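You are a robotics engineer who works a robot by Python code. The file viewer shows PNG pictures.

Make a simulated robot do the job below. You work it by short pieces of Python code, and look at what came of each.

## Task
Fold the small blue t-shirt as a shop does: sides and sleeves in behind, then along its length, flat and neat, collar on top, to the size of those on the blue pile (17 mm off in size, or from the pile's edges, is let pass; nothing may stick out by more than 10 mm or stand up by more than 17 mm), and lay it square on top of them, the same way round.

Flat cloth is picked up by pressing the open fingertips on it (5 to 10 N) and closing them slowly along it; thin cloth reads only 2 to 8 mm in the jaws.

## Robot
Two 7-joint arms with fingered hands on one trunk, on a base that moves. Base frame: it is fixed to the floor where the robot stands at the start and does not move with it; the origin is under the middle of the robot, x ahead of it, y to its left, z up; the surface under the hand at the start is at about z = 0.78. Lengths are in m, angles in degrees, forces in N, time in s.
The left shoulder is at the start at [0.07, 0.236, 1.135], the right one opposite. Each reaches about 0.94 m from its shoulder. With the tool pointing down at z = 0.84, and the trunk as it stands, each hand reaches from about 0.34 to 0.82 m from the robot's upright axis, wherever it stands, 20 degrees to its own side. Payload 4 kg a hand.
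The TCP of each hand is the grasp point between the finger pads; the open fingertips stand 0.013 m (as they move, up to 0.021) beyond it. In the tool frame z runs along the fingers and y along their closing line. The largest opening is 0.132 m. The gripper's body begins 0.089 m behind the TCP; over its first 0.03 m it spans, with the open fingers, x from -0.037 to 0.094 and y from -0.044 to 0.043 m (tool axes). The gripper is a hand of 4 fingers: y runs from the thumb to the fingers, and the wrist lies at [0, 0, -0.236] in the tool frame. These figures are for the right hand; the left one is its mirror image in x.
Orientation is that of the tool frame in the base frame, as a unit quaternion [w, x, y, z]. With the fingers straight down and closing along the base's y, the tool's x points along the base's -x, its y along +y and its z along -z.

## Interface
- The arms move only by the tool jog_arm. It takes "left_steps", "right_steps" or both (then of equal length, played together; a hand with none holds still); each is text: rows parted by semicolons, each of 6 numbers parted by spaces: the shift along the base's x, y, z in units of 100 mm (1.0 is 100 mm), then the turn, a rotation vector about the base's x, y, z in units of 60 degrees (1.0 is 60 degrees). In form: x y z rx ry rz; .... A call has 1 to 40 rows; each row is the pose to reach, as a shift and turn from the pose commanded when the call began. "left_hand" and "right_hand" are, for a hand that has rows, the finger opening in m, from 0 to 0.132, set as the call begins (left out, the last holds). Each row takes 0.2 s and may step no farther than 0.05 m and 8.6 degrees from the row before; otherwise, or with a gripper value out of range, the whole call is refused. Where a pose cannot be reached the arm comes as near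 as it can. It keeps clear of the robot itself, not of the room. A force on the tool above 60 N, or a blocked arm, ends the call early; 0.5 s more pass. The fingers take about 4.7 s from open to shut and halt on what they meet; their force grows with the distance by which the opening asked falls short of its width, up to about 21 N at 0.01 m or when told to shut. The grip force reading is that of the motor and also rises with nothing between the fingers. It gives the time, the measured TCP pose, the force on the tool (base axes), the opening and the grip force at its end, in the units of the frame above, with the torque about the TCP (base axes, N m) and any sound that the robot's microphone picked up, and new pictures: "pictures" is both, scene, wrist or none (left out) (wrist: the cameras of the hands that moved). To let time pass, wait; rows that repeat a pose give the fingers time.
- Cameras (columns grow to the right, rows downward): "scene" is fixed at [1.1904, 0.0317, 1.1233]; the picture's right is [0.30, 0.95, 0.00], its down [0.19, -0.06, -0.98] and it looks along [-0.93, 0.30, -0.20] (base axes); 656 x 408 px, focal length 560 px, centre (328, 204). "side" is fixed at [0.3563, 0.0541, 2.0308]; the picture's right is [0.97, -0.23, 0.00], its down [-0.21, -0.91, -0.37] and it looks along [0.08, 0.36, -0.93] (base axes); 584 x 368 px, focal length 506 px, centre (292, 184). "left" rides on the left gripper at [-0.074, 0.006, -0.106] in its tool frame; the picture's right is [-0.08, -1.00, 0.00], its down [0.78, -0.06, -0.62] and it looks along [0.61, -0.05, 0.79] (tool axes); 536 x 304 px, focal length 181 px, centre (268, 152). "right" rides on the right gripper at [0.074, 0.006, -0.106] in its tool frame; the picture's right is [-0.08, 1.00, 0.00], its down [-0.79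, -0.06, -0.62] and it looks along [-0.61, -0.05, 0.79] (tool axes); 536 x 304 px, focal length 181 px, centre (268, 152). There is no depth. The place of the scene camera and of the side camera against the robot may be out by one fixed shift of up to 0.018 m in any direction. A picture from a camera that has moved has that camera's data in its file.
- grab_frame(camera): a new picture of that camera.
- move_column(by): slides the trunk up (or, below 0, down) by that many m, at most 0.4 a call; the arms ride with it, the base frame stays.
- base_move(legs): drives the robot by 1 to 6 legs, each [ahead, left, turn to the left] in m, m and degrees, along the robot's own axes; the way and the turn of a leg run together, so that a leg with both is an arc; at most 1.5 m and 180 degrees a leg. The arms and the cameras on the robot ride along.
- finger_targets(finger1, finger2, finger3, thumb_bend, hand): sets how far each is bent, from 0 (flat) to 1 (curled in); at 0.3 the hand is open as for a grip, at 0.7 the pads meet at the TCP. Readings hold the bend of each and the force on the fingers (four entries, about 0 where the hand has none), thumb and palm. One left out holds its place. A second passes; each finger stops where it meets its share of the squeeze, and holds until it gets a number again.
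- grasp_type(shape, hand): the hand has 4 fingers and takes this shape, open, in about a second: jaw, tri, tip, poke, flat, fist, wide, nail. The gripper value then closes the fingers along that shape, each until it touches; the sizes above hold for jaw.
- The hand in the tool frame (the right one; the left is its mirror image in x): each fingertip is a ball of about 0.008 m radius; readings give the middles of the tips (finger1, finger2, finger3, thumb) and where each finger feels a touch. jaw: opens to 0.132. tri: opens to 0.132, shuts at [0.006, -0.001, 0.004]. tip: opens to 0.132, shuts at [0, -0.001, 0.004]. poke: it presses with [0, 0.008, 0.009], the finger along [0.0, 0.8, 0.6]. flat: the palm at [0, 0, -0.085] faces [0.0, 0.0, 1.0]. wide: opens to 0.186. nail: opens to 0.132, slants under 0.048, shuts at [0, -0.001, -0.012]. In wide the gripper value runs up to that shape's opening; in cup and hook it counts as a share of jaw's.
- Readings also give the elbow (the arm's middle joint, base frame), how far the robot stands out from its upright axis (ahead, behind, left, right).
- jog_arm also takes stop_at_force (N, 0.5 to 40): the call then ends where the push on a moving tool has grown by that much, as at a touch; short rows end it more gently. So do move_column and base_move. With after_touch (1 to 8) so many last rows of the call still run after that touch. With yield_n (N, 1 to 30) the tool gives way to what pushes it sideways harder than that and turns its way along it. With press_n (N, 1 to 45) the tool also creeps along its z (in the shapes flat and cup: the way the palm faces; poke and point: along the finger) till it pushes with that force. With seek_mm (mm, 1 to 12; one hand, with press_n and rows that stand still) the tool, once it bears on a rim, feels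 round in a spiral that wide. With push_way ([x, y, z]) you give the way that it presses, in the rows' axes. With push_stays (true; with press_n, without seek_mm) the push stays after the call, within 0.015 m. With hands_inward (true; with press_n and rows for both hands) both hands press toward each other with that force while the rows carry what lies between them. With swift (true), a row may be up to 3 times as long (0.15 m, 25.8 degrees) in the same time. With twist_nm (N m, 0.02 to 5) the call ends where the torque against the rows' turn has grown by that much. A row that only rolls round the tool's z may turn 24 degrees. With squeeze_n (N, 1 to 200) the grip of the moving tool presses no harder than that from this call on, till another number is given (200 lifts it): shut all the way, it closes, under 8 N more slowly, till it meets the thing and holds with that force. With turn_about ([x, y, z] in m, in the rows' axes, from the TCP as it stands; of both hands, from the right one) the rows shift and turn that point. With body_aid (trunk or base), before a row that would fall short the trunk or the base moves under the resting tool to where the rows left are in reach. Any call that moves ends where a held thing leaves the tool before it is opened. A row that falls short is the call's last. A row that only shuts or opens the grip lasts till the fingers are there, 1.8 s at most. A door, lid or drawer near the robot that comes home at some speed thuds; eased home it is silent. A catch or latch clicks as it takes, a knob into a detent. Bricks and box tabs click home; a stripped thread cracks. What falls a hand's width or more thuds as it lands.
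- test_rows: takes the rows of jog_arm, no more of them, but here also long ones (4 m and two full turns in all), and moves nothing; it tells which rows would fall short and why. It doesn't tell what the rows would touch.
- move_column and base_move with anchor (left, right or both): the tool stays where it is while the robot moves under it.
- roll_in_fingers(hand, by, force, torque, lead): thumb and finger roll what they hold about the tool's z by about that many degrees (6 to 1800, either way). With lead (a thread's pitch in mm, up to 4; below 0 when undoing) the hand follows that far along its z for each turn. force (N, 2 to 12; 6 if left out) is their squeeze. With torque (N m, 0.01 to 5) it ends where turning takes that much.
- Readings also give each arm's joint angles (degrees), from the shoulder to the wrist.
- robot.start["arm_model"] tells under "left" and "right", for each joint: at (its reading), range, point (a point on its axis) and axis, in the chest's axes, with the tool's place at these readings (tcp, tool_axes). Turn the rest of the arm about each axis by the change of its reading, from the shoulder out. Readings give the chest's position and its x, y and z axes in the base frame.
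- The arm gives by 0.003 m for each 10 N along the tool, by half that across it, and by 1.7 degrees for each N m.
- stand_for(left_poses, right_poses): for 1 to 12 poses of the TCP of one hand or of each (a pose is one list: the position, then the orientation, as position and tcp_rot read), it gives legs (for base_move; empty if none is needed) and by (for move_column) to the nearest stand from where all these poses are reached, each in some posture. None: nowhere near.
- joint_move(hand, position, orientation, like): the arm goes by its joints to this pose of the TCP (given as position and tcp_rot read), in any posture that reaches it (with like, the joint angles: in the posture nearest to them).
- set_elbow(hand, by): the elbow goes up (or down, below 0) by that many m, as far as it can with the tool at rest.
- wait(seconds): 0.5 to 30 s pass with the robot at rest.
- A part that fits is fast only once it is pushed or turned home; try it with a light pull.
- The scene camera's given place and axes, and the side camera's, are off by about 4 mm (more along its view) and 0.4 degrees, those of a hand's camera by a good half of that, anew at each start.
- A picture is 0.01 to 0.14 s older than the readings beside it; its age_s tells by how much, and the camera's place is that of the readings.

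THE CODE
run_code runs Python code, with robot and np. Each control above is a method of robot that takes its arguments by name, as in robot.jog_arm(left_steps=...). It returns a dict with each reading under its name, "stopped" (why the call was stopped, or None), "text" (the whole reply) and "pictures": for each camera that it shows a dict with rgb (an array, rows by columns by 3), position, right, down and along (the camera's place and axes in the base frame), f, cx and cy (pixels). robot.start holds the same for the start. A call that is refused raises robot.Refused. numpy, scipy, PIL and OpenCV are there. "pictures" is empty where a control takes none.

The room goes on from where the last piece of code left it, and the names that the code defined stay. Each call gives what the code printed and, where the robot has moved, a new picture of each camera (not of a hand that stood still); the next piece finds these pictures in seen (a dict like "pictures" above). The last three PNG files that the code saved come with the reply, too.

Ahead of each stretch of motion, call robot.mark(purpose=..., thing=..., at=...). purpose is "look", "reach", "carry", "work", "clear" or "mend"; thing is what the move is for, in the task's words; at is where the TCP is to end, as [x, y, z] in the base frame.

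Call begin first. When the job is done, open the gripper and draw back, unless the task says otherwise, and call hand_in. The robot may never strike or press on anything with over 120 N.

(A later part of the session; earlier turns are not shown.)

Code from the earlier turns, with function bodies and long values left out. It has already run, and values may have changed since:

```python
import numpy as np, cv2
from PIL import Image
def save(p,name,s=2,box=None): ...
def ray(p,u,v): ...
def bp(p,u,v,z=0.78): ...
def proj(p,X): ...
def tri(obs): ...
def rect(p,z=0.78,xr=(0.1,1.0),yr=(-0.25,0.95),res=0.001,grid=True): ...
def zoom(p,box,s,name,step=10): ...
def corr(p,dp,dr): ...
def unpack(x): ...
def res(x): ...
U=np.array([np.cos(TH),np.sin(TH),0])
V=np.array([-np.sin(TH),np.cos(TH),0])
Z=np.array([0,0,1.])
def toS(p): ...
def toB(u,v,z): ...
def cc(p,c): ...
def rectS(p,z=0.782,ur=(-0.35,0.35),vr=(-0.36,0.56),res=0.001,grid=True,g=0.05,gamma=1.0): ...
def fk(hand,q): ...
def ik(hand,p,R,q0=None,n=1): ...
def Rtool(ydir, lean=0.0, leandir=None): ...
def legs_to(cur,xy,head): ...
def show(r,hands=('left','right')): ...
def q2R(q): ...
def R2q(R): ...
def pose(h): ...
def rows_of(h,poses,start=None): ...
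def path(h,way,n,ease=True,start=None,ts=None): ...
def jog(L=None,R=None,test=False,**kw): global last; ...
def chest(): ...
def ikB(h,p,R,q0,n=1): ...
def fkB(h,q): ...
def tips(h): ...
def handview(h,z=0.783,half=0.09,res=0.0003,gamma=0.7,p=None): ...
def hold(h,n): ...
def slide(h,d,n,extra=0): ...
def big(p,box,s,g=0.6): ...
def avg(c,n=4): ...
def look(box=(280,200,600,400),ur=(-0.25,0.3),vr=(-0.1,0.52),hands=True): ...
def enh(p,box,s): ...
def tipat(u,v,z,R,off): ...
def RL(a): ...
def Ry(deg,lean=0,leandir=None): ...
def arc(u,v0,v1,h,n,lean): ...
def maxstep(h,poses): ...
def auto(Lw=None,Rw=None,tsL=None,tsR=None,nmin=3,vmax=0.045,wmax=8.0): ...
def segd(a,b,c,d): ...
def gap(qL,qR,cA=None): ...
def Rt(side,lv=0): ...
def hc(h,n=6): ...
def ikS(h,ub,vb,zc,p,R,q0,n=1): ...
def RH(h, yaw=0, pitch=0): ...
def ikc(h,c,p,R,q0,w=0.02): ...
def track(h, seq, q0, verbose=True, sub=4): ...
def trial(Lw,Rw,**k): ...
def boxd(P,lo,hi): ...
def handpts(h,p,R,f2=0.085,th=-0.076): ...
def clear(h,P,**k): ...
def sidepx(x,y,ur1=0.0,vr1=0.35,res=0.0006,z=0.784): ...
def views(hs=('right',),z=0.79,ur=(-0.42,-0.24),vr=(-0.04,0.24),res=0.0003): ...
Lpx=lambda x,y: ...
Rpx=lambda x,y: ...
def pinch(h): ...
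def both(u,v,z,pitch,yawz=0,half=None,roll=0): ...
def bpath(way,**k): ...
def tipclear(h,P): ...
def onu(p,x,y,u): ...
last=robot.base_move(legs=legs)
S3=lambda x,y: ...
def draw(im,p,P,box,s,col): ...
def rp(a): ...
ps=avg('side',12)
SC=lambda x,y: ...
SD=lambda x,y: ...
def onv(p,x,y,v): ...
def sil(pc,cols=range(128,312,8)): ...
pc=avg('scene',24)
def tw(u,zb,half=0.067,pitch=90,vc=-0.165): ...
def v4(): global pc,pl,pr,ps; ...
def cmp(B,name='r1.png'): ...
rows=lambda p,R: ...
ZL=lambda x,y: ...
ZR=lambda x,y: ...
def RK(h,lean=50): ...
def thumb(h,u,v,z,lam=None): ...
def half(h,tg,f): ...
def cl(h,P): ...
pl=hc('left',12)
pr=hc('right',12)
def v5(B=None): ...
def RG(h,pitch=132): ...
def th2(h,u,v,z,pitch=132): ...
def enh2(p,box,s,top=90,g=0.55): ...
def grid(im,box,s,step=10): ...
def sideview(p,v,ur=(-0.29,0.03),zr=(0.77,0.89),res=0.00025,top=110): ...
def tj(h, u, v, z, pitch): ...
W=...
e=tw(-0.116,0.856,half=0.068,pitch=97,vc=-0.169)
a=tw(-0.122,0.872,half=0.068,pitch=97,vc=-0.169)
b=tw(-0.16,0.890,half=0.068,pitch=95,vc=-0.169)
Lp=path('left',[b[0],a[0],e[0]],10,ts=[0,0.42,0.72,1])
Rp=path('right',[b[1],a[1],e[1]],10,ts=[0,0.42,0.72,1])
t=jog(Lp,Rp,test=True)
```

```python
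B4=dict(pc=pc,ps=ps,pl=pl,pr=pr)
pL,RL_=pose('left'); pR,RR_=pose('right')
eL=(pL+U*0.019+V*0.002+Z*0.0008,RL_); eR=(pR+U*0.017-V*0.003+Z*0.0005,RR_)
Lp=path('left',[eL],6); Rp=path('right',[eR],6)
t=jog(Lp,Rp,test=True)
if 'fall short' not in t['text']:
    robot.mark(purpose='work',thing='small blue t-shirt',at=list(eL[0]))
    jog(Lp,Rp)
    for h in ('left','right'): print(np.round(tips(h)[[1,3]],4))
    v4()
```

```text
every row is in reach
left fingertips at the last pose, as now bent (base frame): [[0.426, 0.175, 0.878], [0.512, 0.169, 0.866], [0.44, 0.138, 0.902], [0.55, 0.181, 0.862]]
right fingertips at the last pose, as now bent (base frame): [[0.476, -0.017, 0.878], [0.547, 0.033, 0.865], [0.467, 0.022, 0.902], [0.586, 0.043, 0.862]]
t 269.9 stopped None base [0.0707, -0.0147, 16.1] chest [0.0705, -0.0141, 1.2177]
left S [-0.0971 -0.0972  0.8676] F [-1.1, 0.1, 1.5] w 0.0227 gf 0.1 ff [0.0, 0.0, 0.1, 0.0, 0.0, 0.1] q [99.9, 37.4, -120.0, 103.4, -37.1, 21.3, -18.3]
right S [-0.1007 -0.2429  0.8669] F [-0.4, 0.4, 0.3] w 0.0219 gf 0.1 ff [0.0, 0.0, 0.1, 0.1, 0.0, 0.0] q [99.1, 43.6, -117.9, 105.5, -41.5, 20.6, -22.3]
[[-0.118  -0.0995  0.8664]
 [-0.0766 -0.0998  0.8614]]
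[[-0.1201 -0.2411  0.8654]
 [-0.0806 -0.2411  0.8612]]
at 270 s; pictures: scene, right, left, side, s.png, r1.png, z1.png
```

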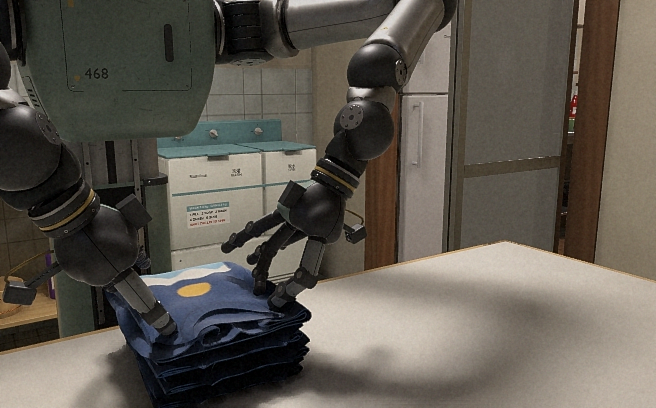

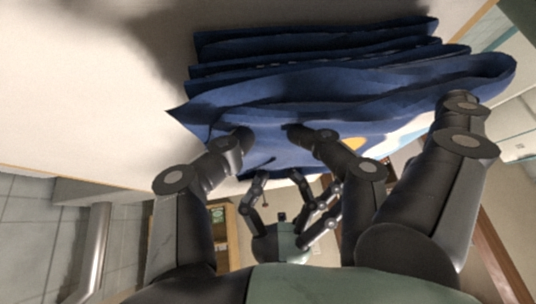

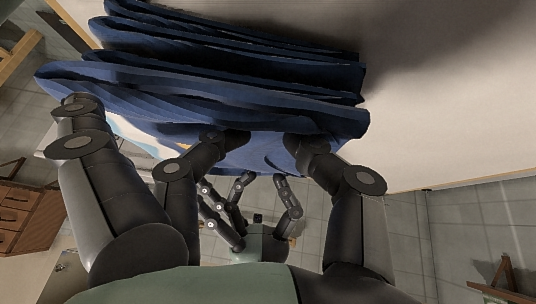

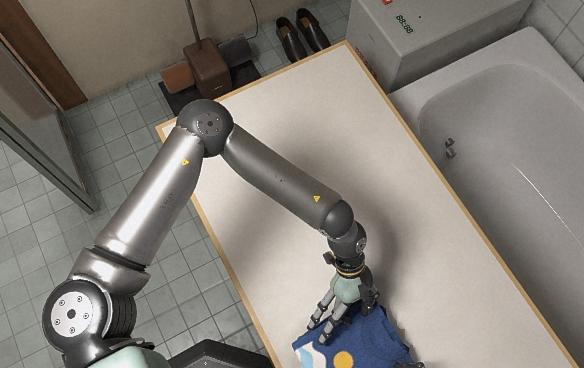

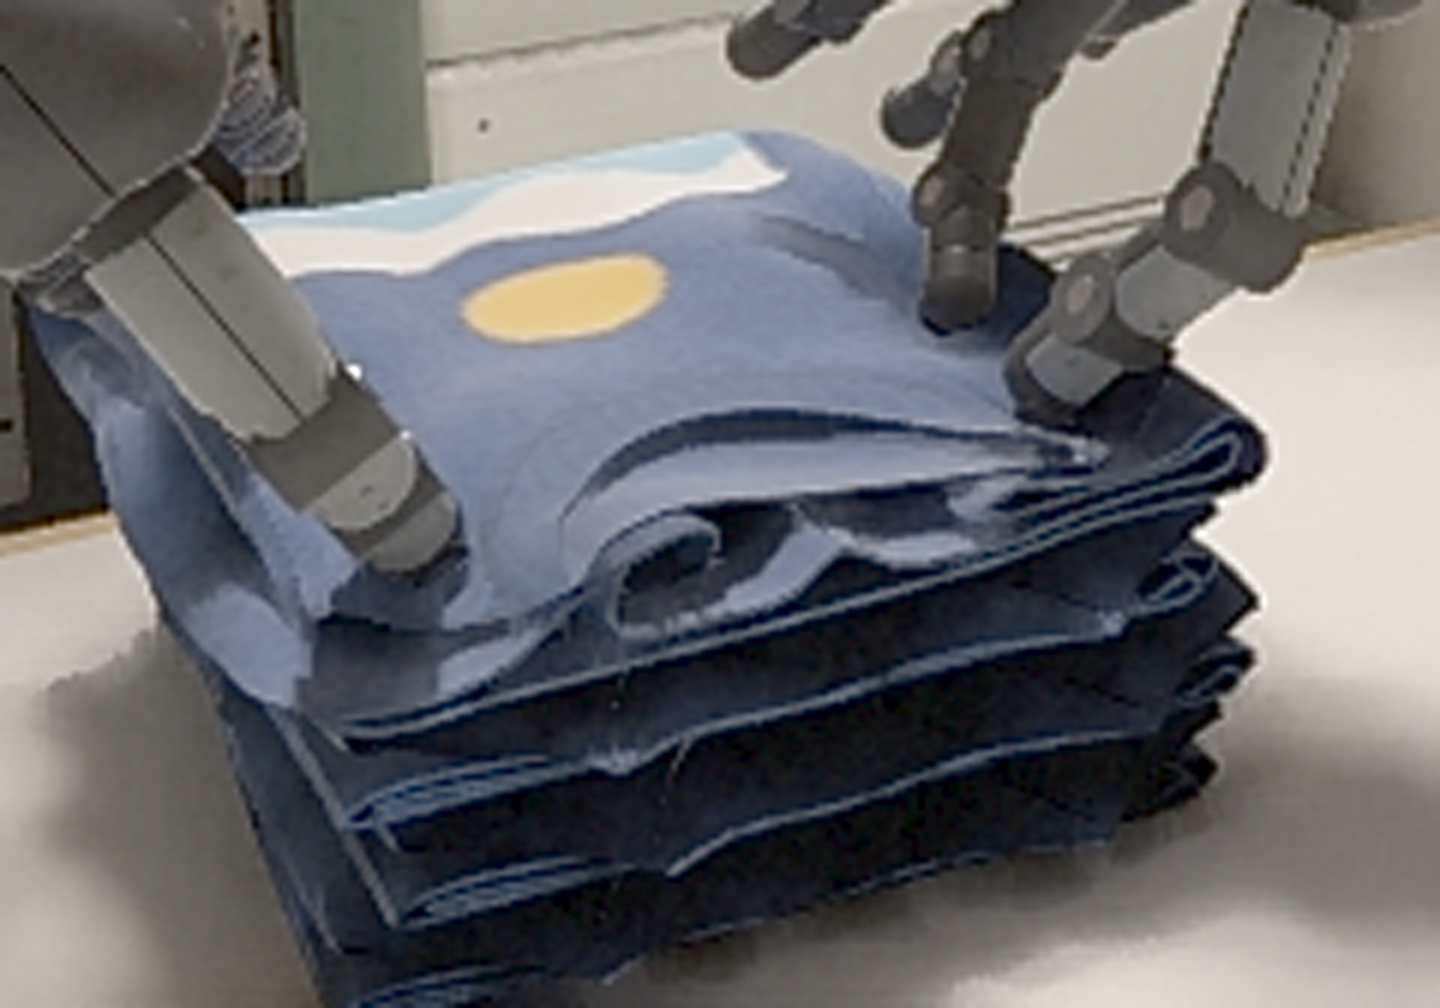

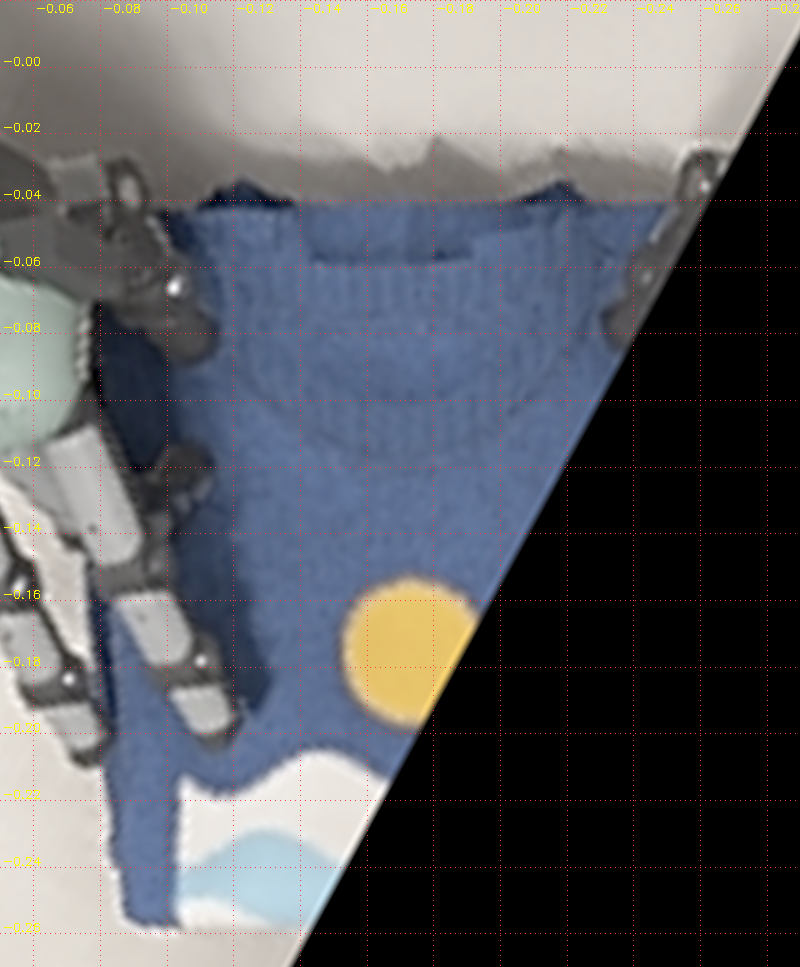

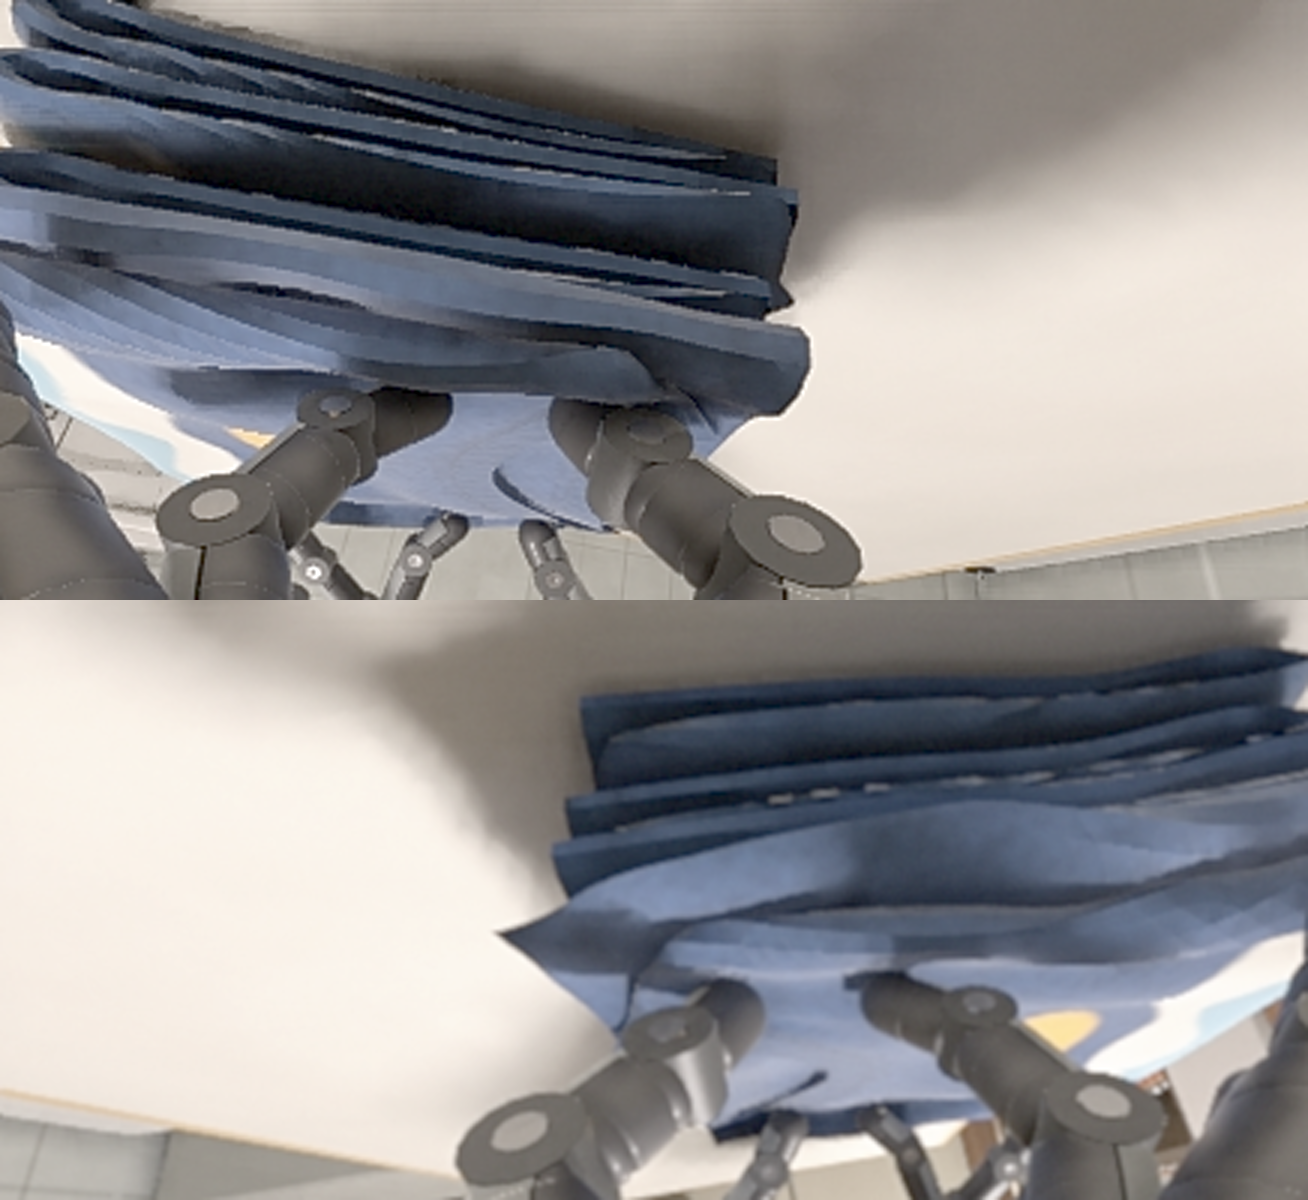

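```python
B5=dict(pc=pc,ps=ps,pl=pl,pr=pr)
W={}
for h,s in (('left',1),('right',-1)):
    p,R=pose(h); ft=np.array(last[h+'_fingertips']); th=p+R@ft[3]
    R2=rp(-3)@R; p2=th-Z*0.0012-R2@ft[3]
    W[h]=[(p2,R2),(p2+U*0.010+V*s*0.001,R2)]
Lp=path('left',W['left'],6,ts=[0,0.4,1]); Rp=path('right',W['right'],6,ts=[0,0.4,1])
t=jog(Lp,Rp,test=True)
if 'fall short' not in t['text']:
    robot.mark(purpose='work',thing='small blue t-shirt',at=list(W['left'][-1][0]))
    jog(Lp,Rp,stop_at_force=7)
    for h in ('left','right'): print(np.round(tips(h),4))
    v4()
```

```text
every row is in reach
left fingertips at the last pose, as now bent (base frame): [[0.435, 0.178, 0.87], [0.521, 0.173, 0.862], [0.447, 0.141, 0.895], [0.561, 0.185, 0.86]]
right fingertips at the last pose, as now bent (base frame): [[0.485, -0.015, 0.87], [0.557, 0.035, 0.862], [0.475, 0.023, 0.894], [0.595, 0.045, 0.86]]
t 272.5 stopped None base [0.0707, -0.0147, 16.1] chest [0.0703, -0.0142, 1.2178]
left S [-0.0868 -0.0958  0.8651] F [-0.8, -0.3, 1.1] w 0.02 gf 0.1 ff [0.0, 0.0, 0.0, 0.1, 0.0, 0.1] q [99.7, 37.7, -120.0, 103.3, -36.2, 18.9, -20.1]
right S [-0.0911 -0.2435  0.8646] F [-0.2, -0.7, 0.1] w 0.0216 gf 0.0 ff [0.0, 0.0, 0.1, 0.0, 0.0, 0.1] q [98.9, 43.7, -117.9, 105.4, -40.8, 18.4, -23.7]
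[[-0.1885 -0.0707  0.8699]
 [-0.1058 -0.0984  0.8629]
 [-0.1873 -0.1091  0.8954]
 [-0.0676 -0.098   0.8603]]
[[-0.1932 -0.2699  0.8701]
 [-0.1104 -0.2417  0.8622]
 [-0.1922 -0.2305  0.8941]
 [-0.0708 -0.2417  0.8598]]
at 272 s; pictures: scene, right, left, side, s.png, r1.png, z1.png
```

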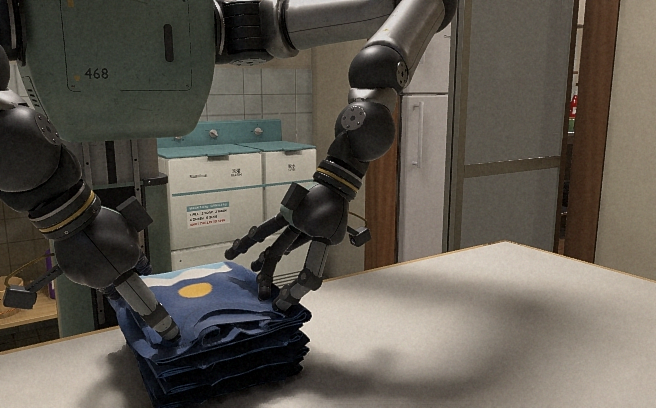

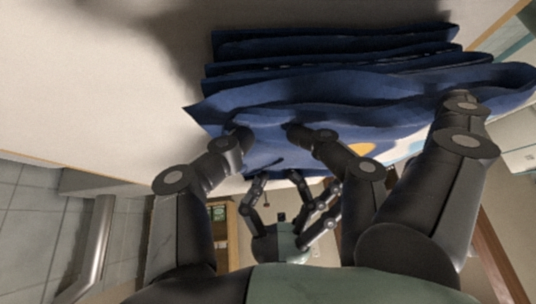

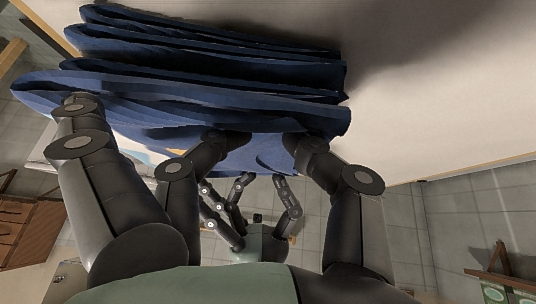

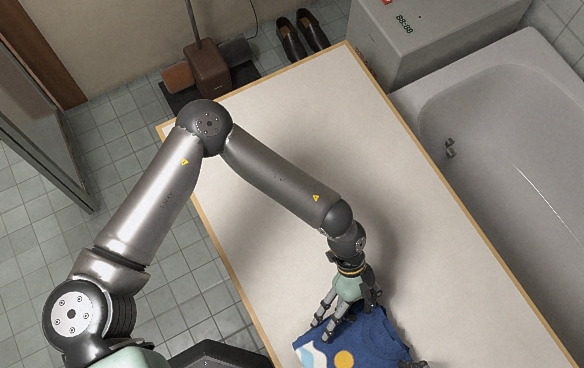

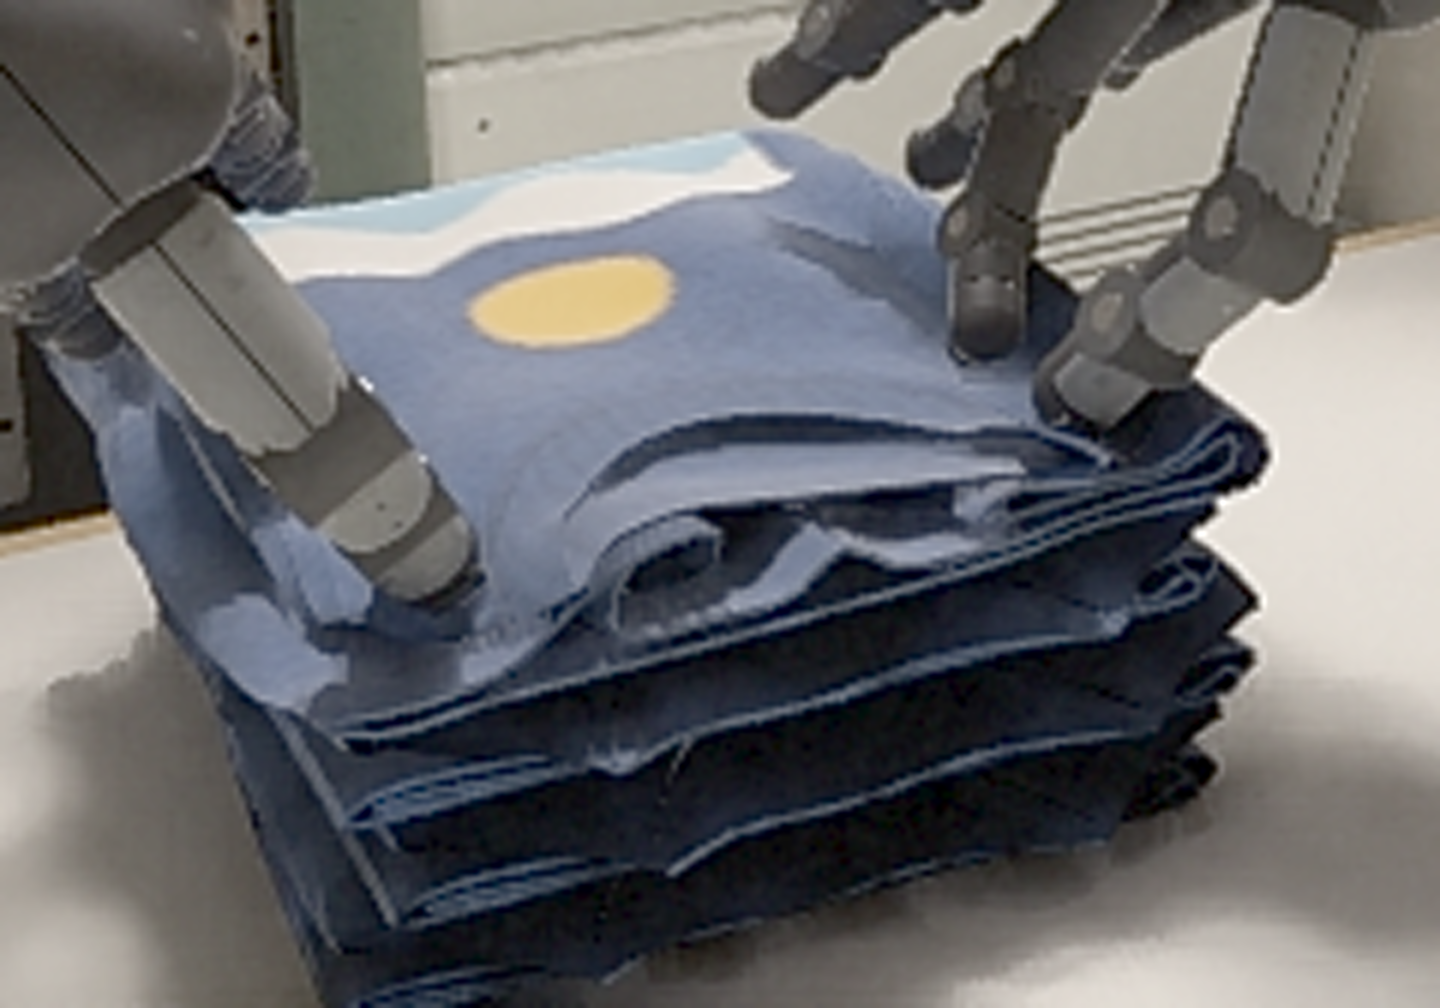

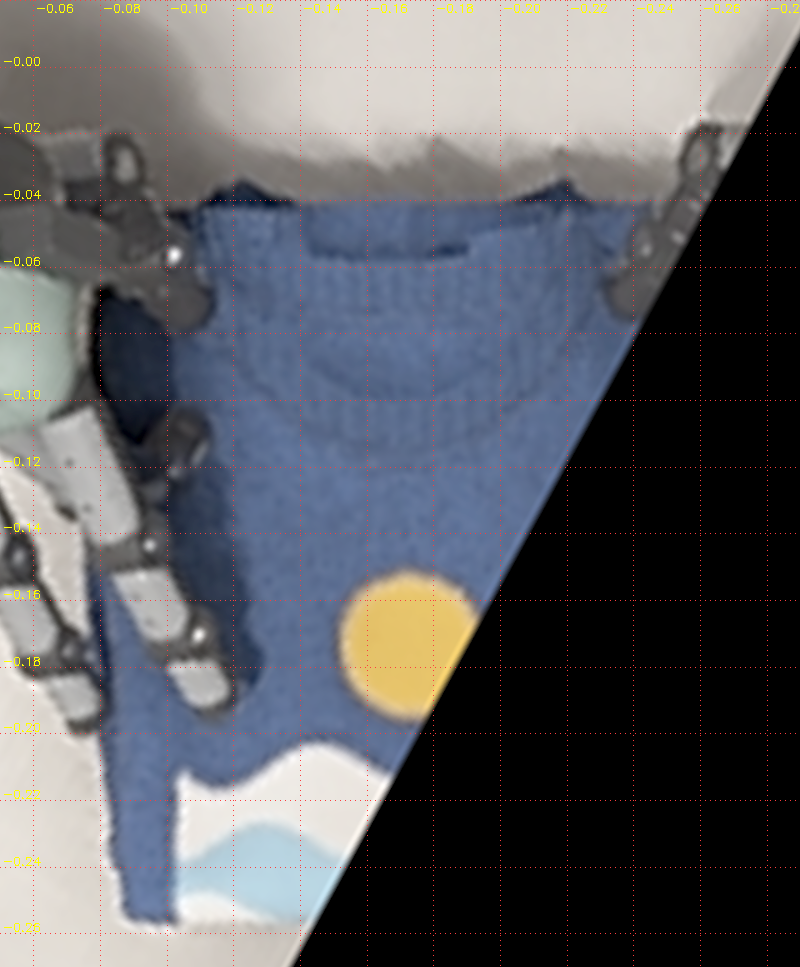

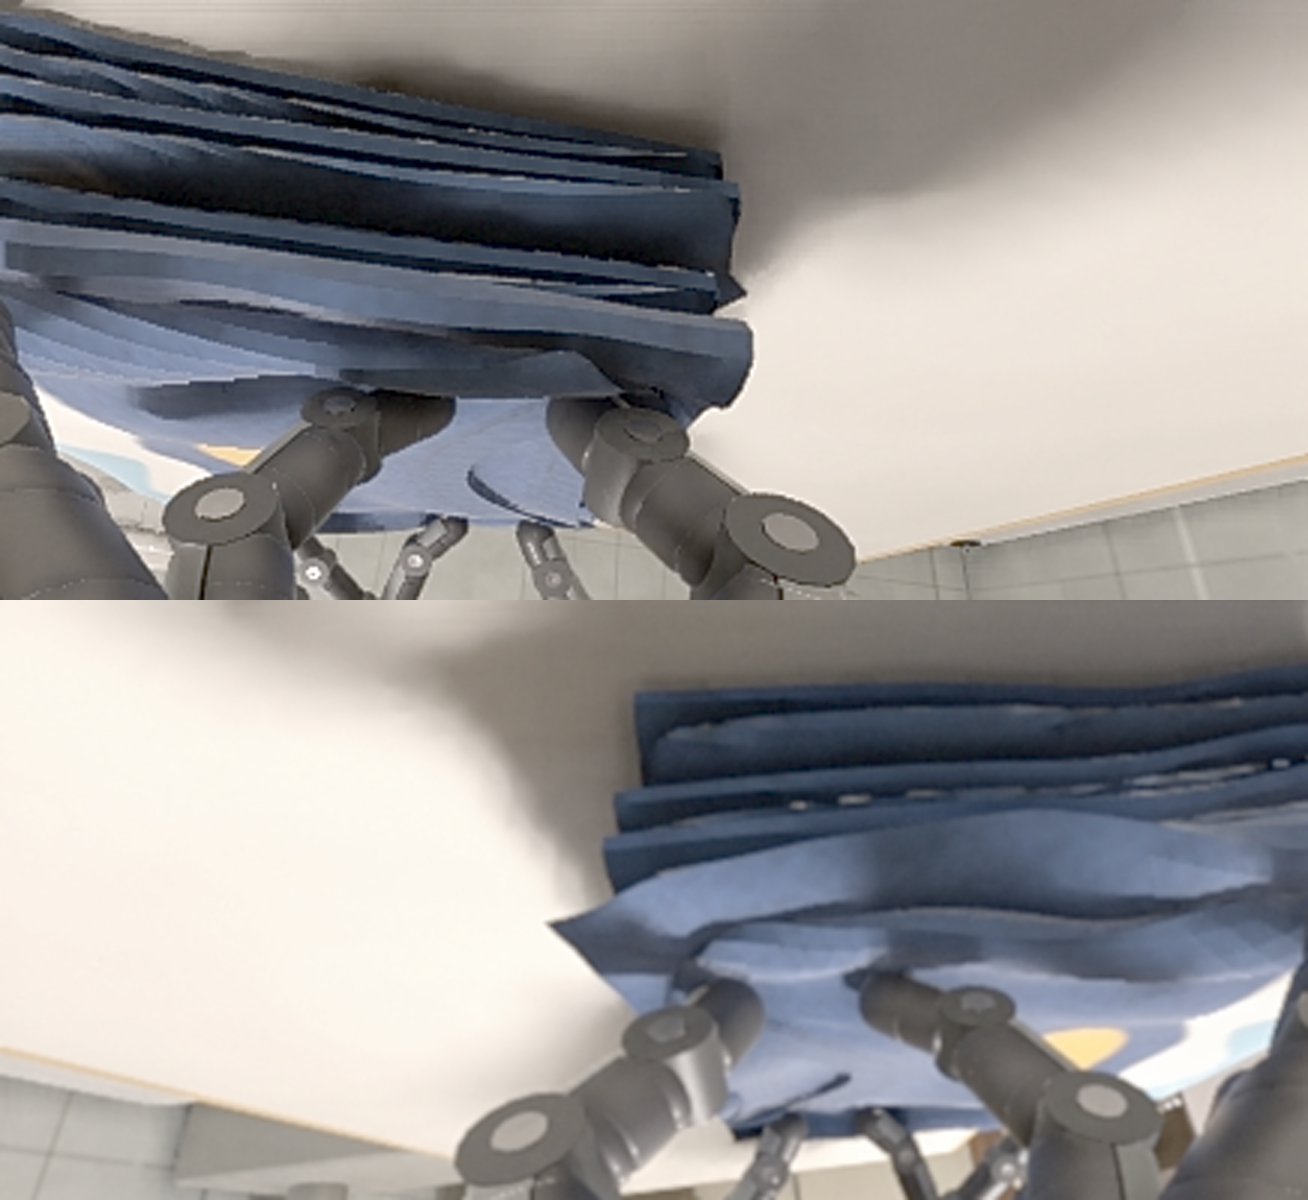

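```python
B6=dict(pc=pc,ps=ps,pl=pl,pr=pr)
W={}
for h,s in (('left',1),('right',-1)):
    p,R=pose(h); ft=np.array(last[h+'_fingertips']); th=p+R@ft[3]
    R2=rp(-2)@R; p2=th-Z*0.0018-R2@ft[3]
    W[h]=[(p2,R2),(p2+U*0.008,R2)]
Lp=path('left',W['left'],5,ts=[0,0.4,1],ease=False); Rp=path('right',W['right'],5,ts=[0,0.4,1],ease=False)
t=jog(Lp,Rp,test=True)
if 'fall short' not in t['text']:
    robot.mark(purpose='work',thing='small blue t-shirt',at=list(W['left'][-1][0]))
    jog(Lp,Rp,stop_at_force=7)
    for h in ('left','right'): print(np.round(tips(h),4))
    v4()
```

```text
every row is in reach
left fingertips at the last pose, as now bent (base frame): [[0.442, 0.18, 0.864], [0.53, 0.175, 0.859], [0.454, 0.143, 0.889], [0.567, 0.186, 0.859]]
right fingertips at the last pose, as now bent (base frame): [[0.492, -0.013, 0.864], [0.564, 0.037, 0.859], [0.481, 0.025, 0.888], [0.603, 0.047, 0.858]]
t 274.0 stopped None base [0.0706, -0.0148, 16.1] chest [0.0702, -0.0144, 1.2162]
left S [-0.0792 -0.0962  0.8635] F [-1.4, -0.2, 2.1] w 0.0235 gf 0.0 ff [0.0, 0.0, 0.1, 0.0, 0.0, 0.0] q [99.6, 37.7, -120.0, 103.1, -35.6, 17.5, -21.1]
right S [-0.0831 -0.2439  0.8629] F [-0.5, 0.2, 1.1] w 0.0205 gf 0.0 ff [0.1, 0.0, 0.0, 0.1, 0.0, 0.1] q [99.7, 43.6, -119.3, 105.6, -38.8, 16.8, -24.1]
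[[-0.181  -0.0709  0.8648]
 [-0.1    -0.0988  0.8597]
 [-0.1807 -0.1093  0.8903]
 [-0.0598 -0.0972  0.8602]]
[[-0.1854 -0.2699  0.8644]
 [-0.1033 -0.2397  0.8585]
 [-0.1852 -0.2306  0.8885]
 [-0.0626 -0.2421  0.8589]]
at 274 s; pictures: scene, right, left, side, s.png, r1.png, z1.png
```

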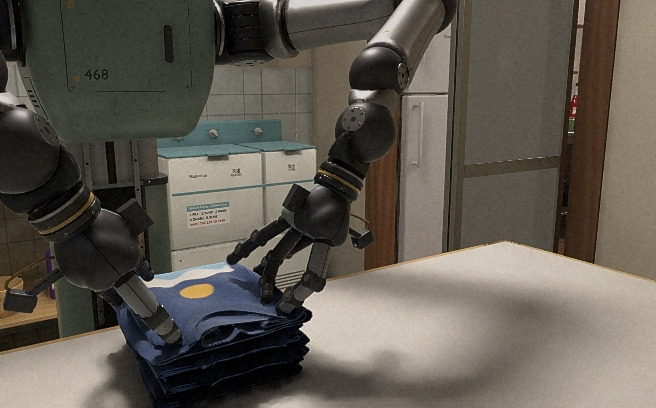

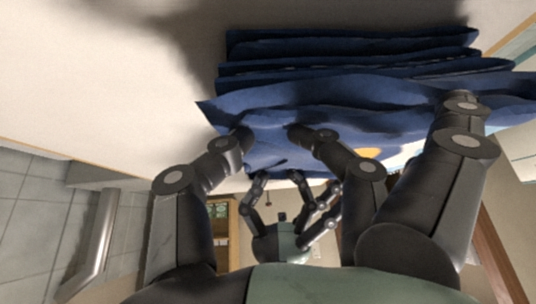

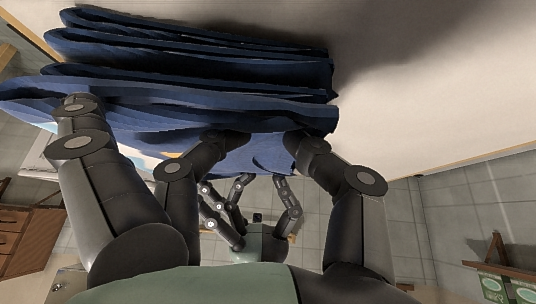

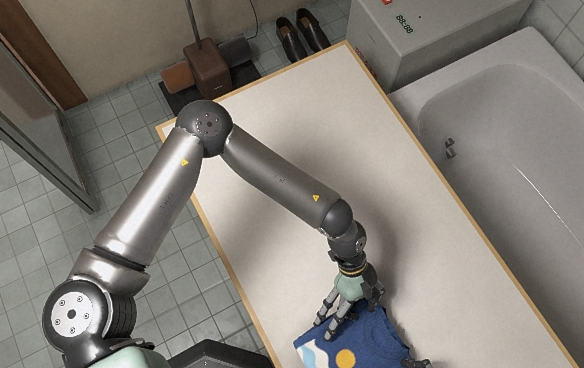

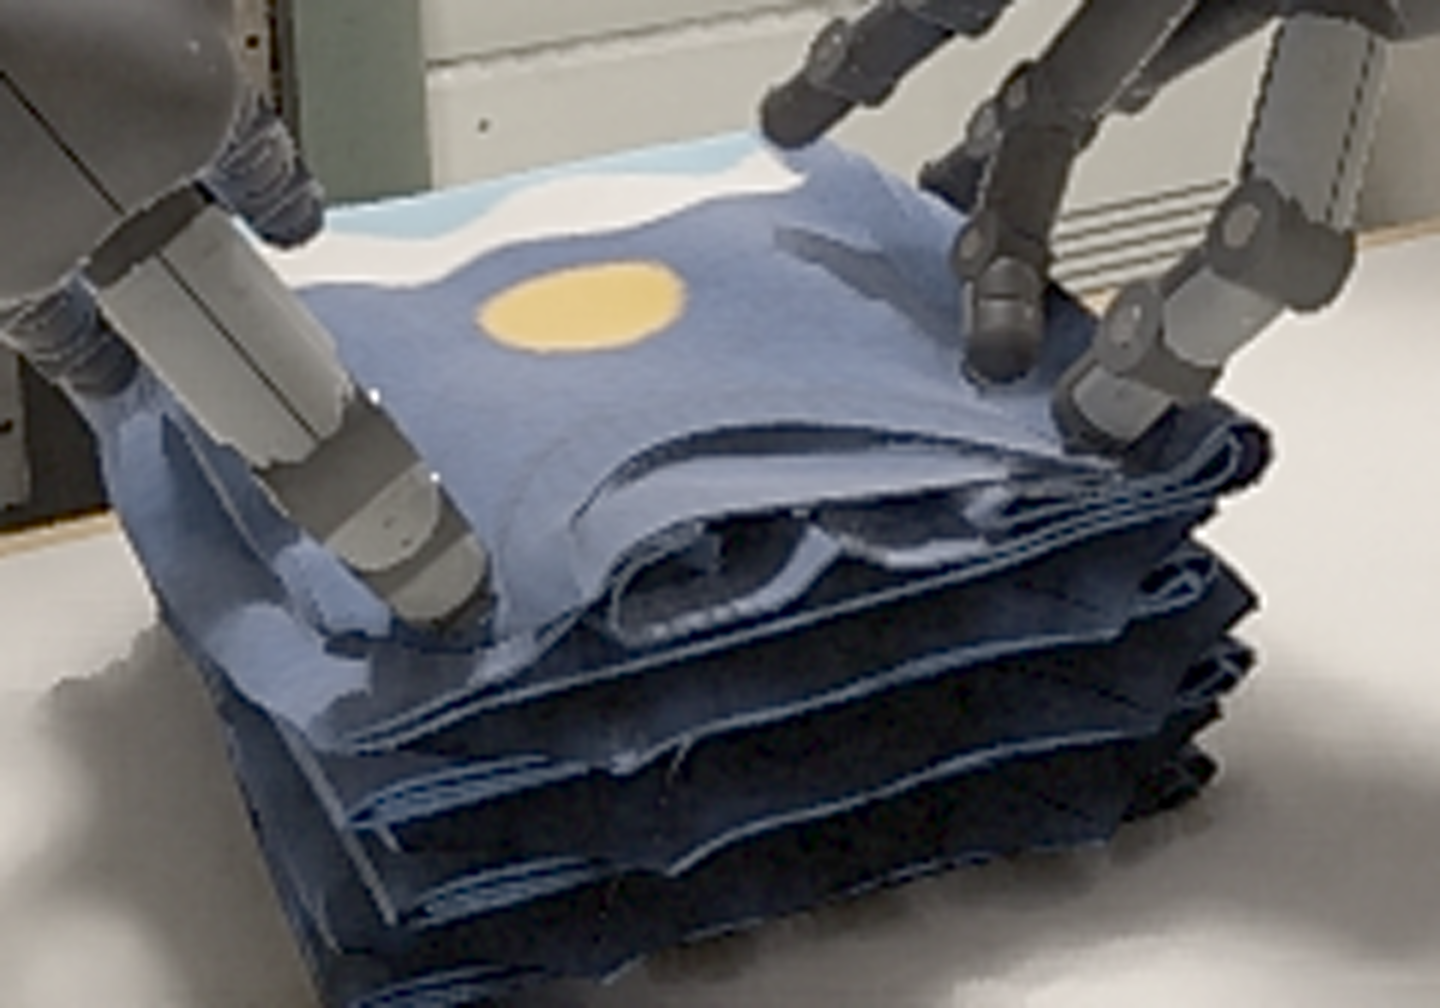

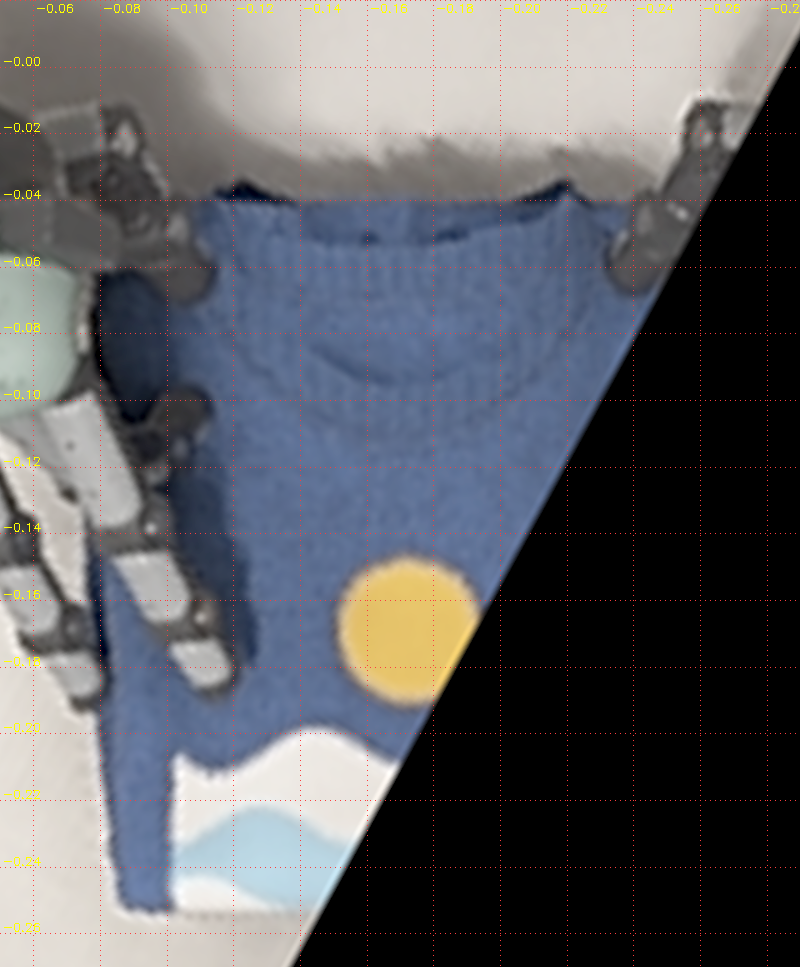

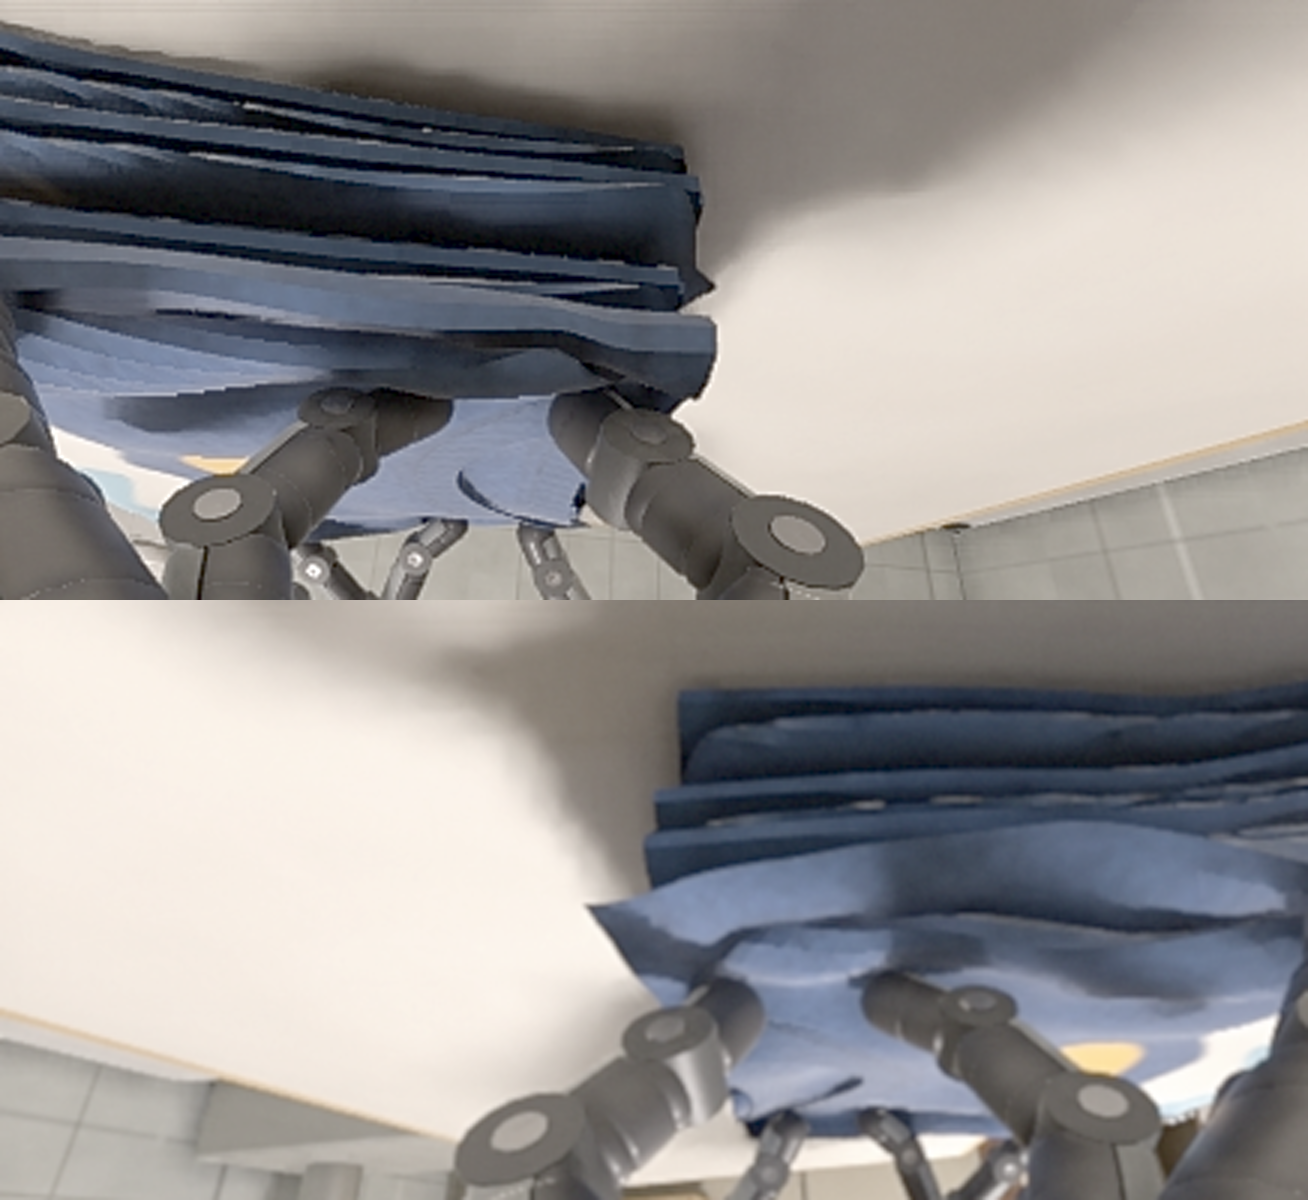

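```python
B7=dict(pc=pc,ps=ps,pl=pl,pr=pr)
W={}
for h,s in (('left',1),('right',-1)):
    p,R=pose(h)
    W[h]=[(p+Z*0.012+U*0.001,R),(p+Z*0.024-U*0.012,R),(p+Z*0.026-U*0.032,R)]
Lp=path('left',W['left'],6); Rp=path('right',W['right'],6)
t=jog(Lp,Rp,test=True)
if 'fall short' not in t['text']:
    robot.mark(purpose='clear',thing='small blue t-shirt',at=list(W['left'][-1][0]))
    jog(Lp,Rp)
    for h in ('left','right'): print(np.round(tips(h)[[1,3]],4))
    v4()
    Image.fromarray(np.vstack([sideview(pl,-0.082),sideview(pr,-0.26)])).save('z1.png')
```

```text
every row is in reach
left fingertips at the last pose, as now bent (base frame): [[0.412, 0.172, 0.89], [0.499, 0.167, 0.885], [0.423, 0.134, 0.915], [0.537, 0.178, 0.885]]
right fingertips at the last pose, as now bent (base frame): [[0.462, -0.022, 0.89], [0.534, 0.028, 0.885], [0.451, 0.016, 0.914], [0.572, 0.039, 0.884]]
t 275.9 stopped None base [0.0707, -0.0148, 16.1] chest [0.0703, -0.0144, 1.2176]
left S [-0.1104 -0.0955  0.8884] F [0.2, -0.1, -0.1] w 0.0208 gf 0.1 ff [0.1, 0.1, 0.0, 0.1, 0.1, 0.0] q [102.9, 41.2, -119.6, 111.4, -36.9, 14.8, -17.7]
right S [-0.1146 -0.2428  0.8885] F [0.0, 0.1, 0.7] w 0.0219 gf 0.1 ff [0.0, 0.1, 0.0, 0.1, 0.0, 0.0] q [102.2, 47.5, -117.6, 113.8, -41.2, 14.3, -20.9]
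[[-0.1293 -0.0984  0.8847]
 [-0.089  -0.0982  0.8846]]
[[-0.1336 -0.2403  0.8855]
 [-0.0941 -0.2411  0.8845]]
at 276 s; pictures: scene, right, left, side, s.png, r1.png, z1.png
```

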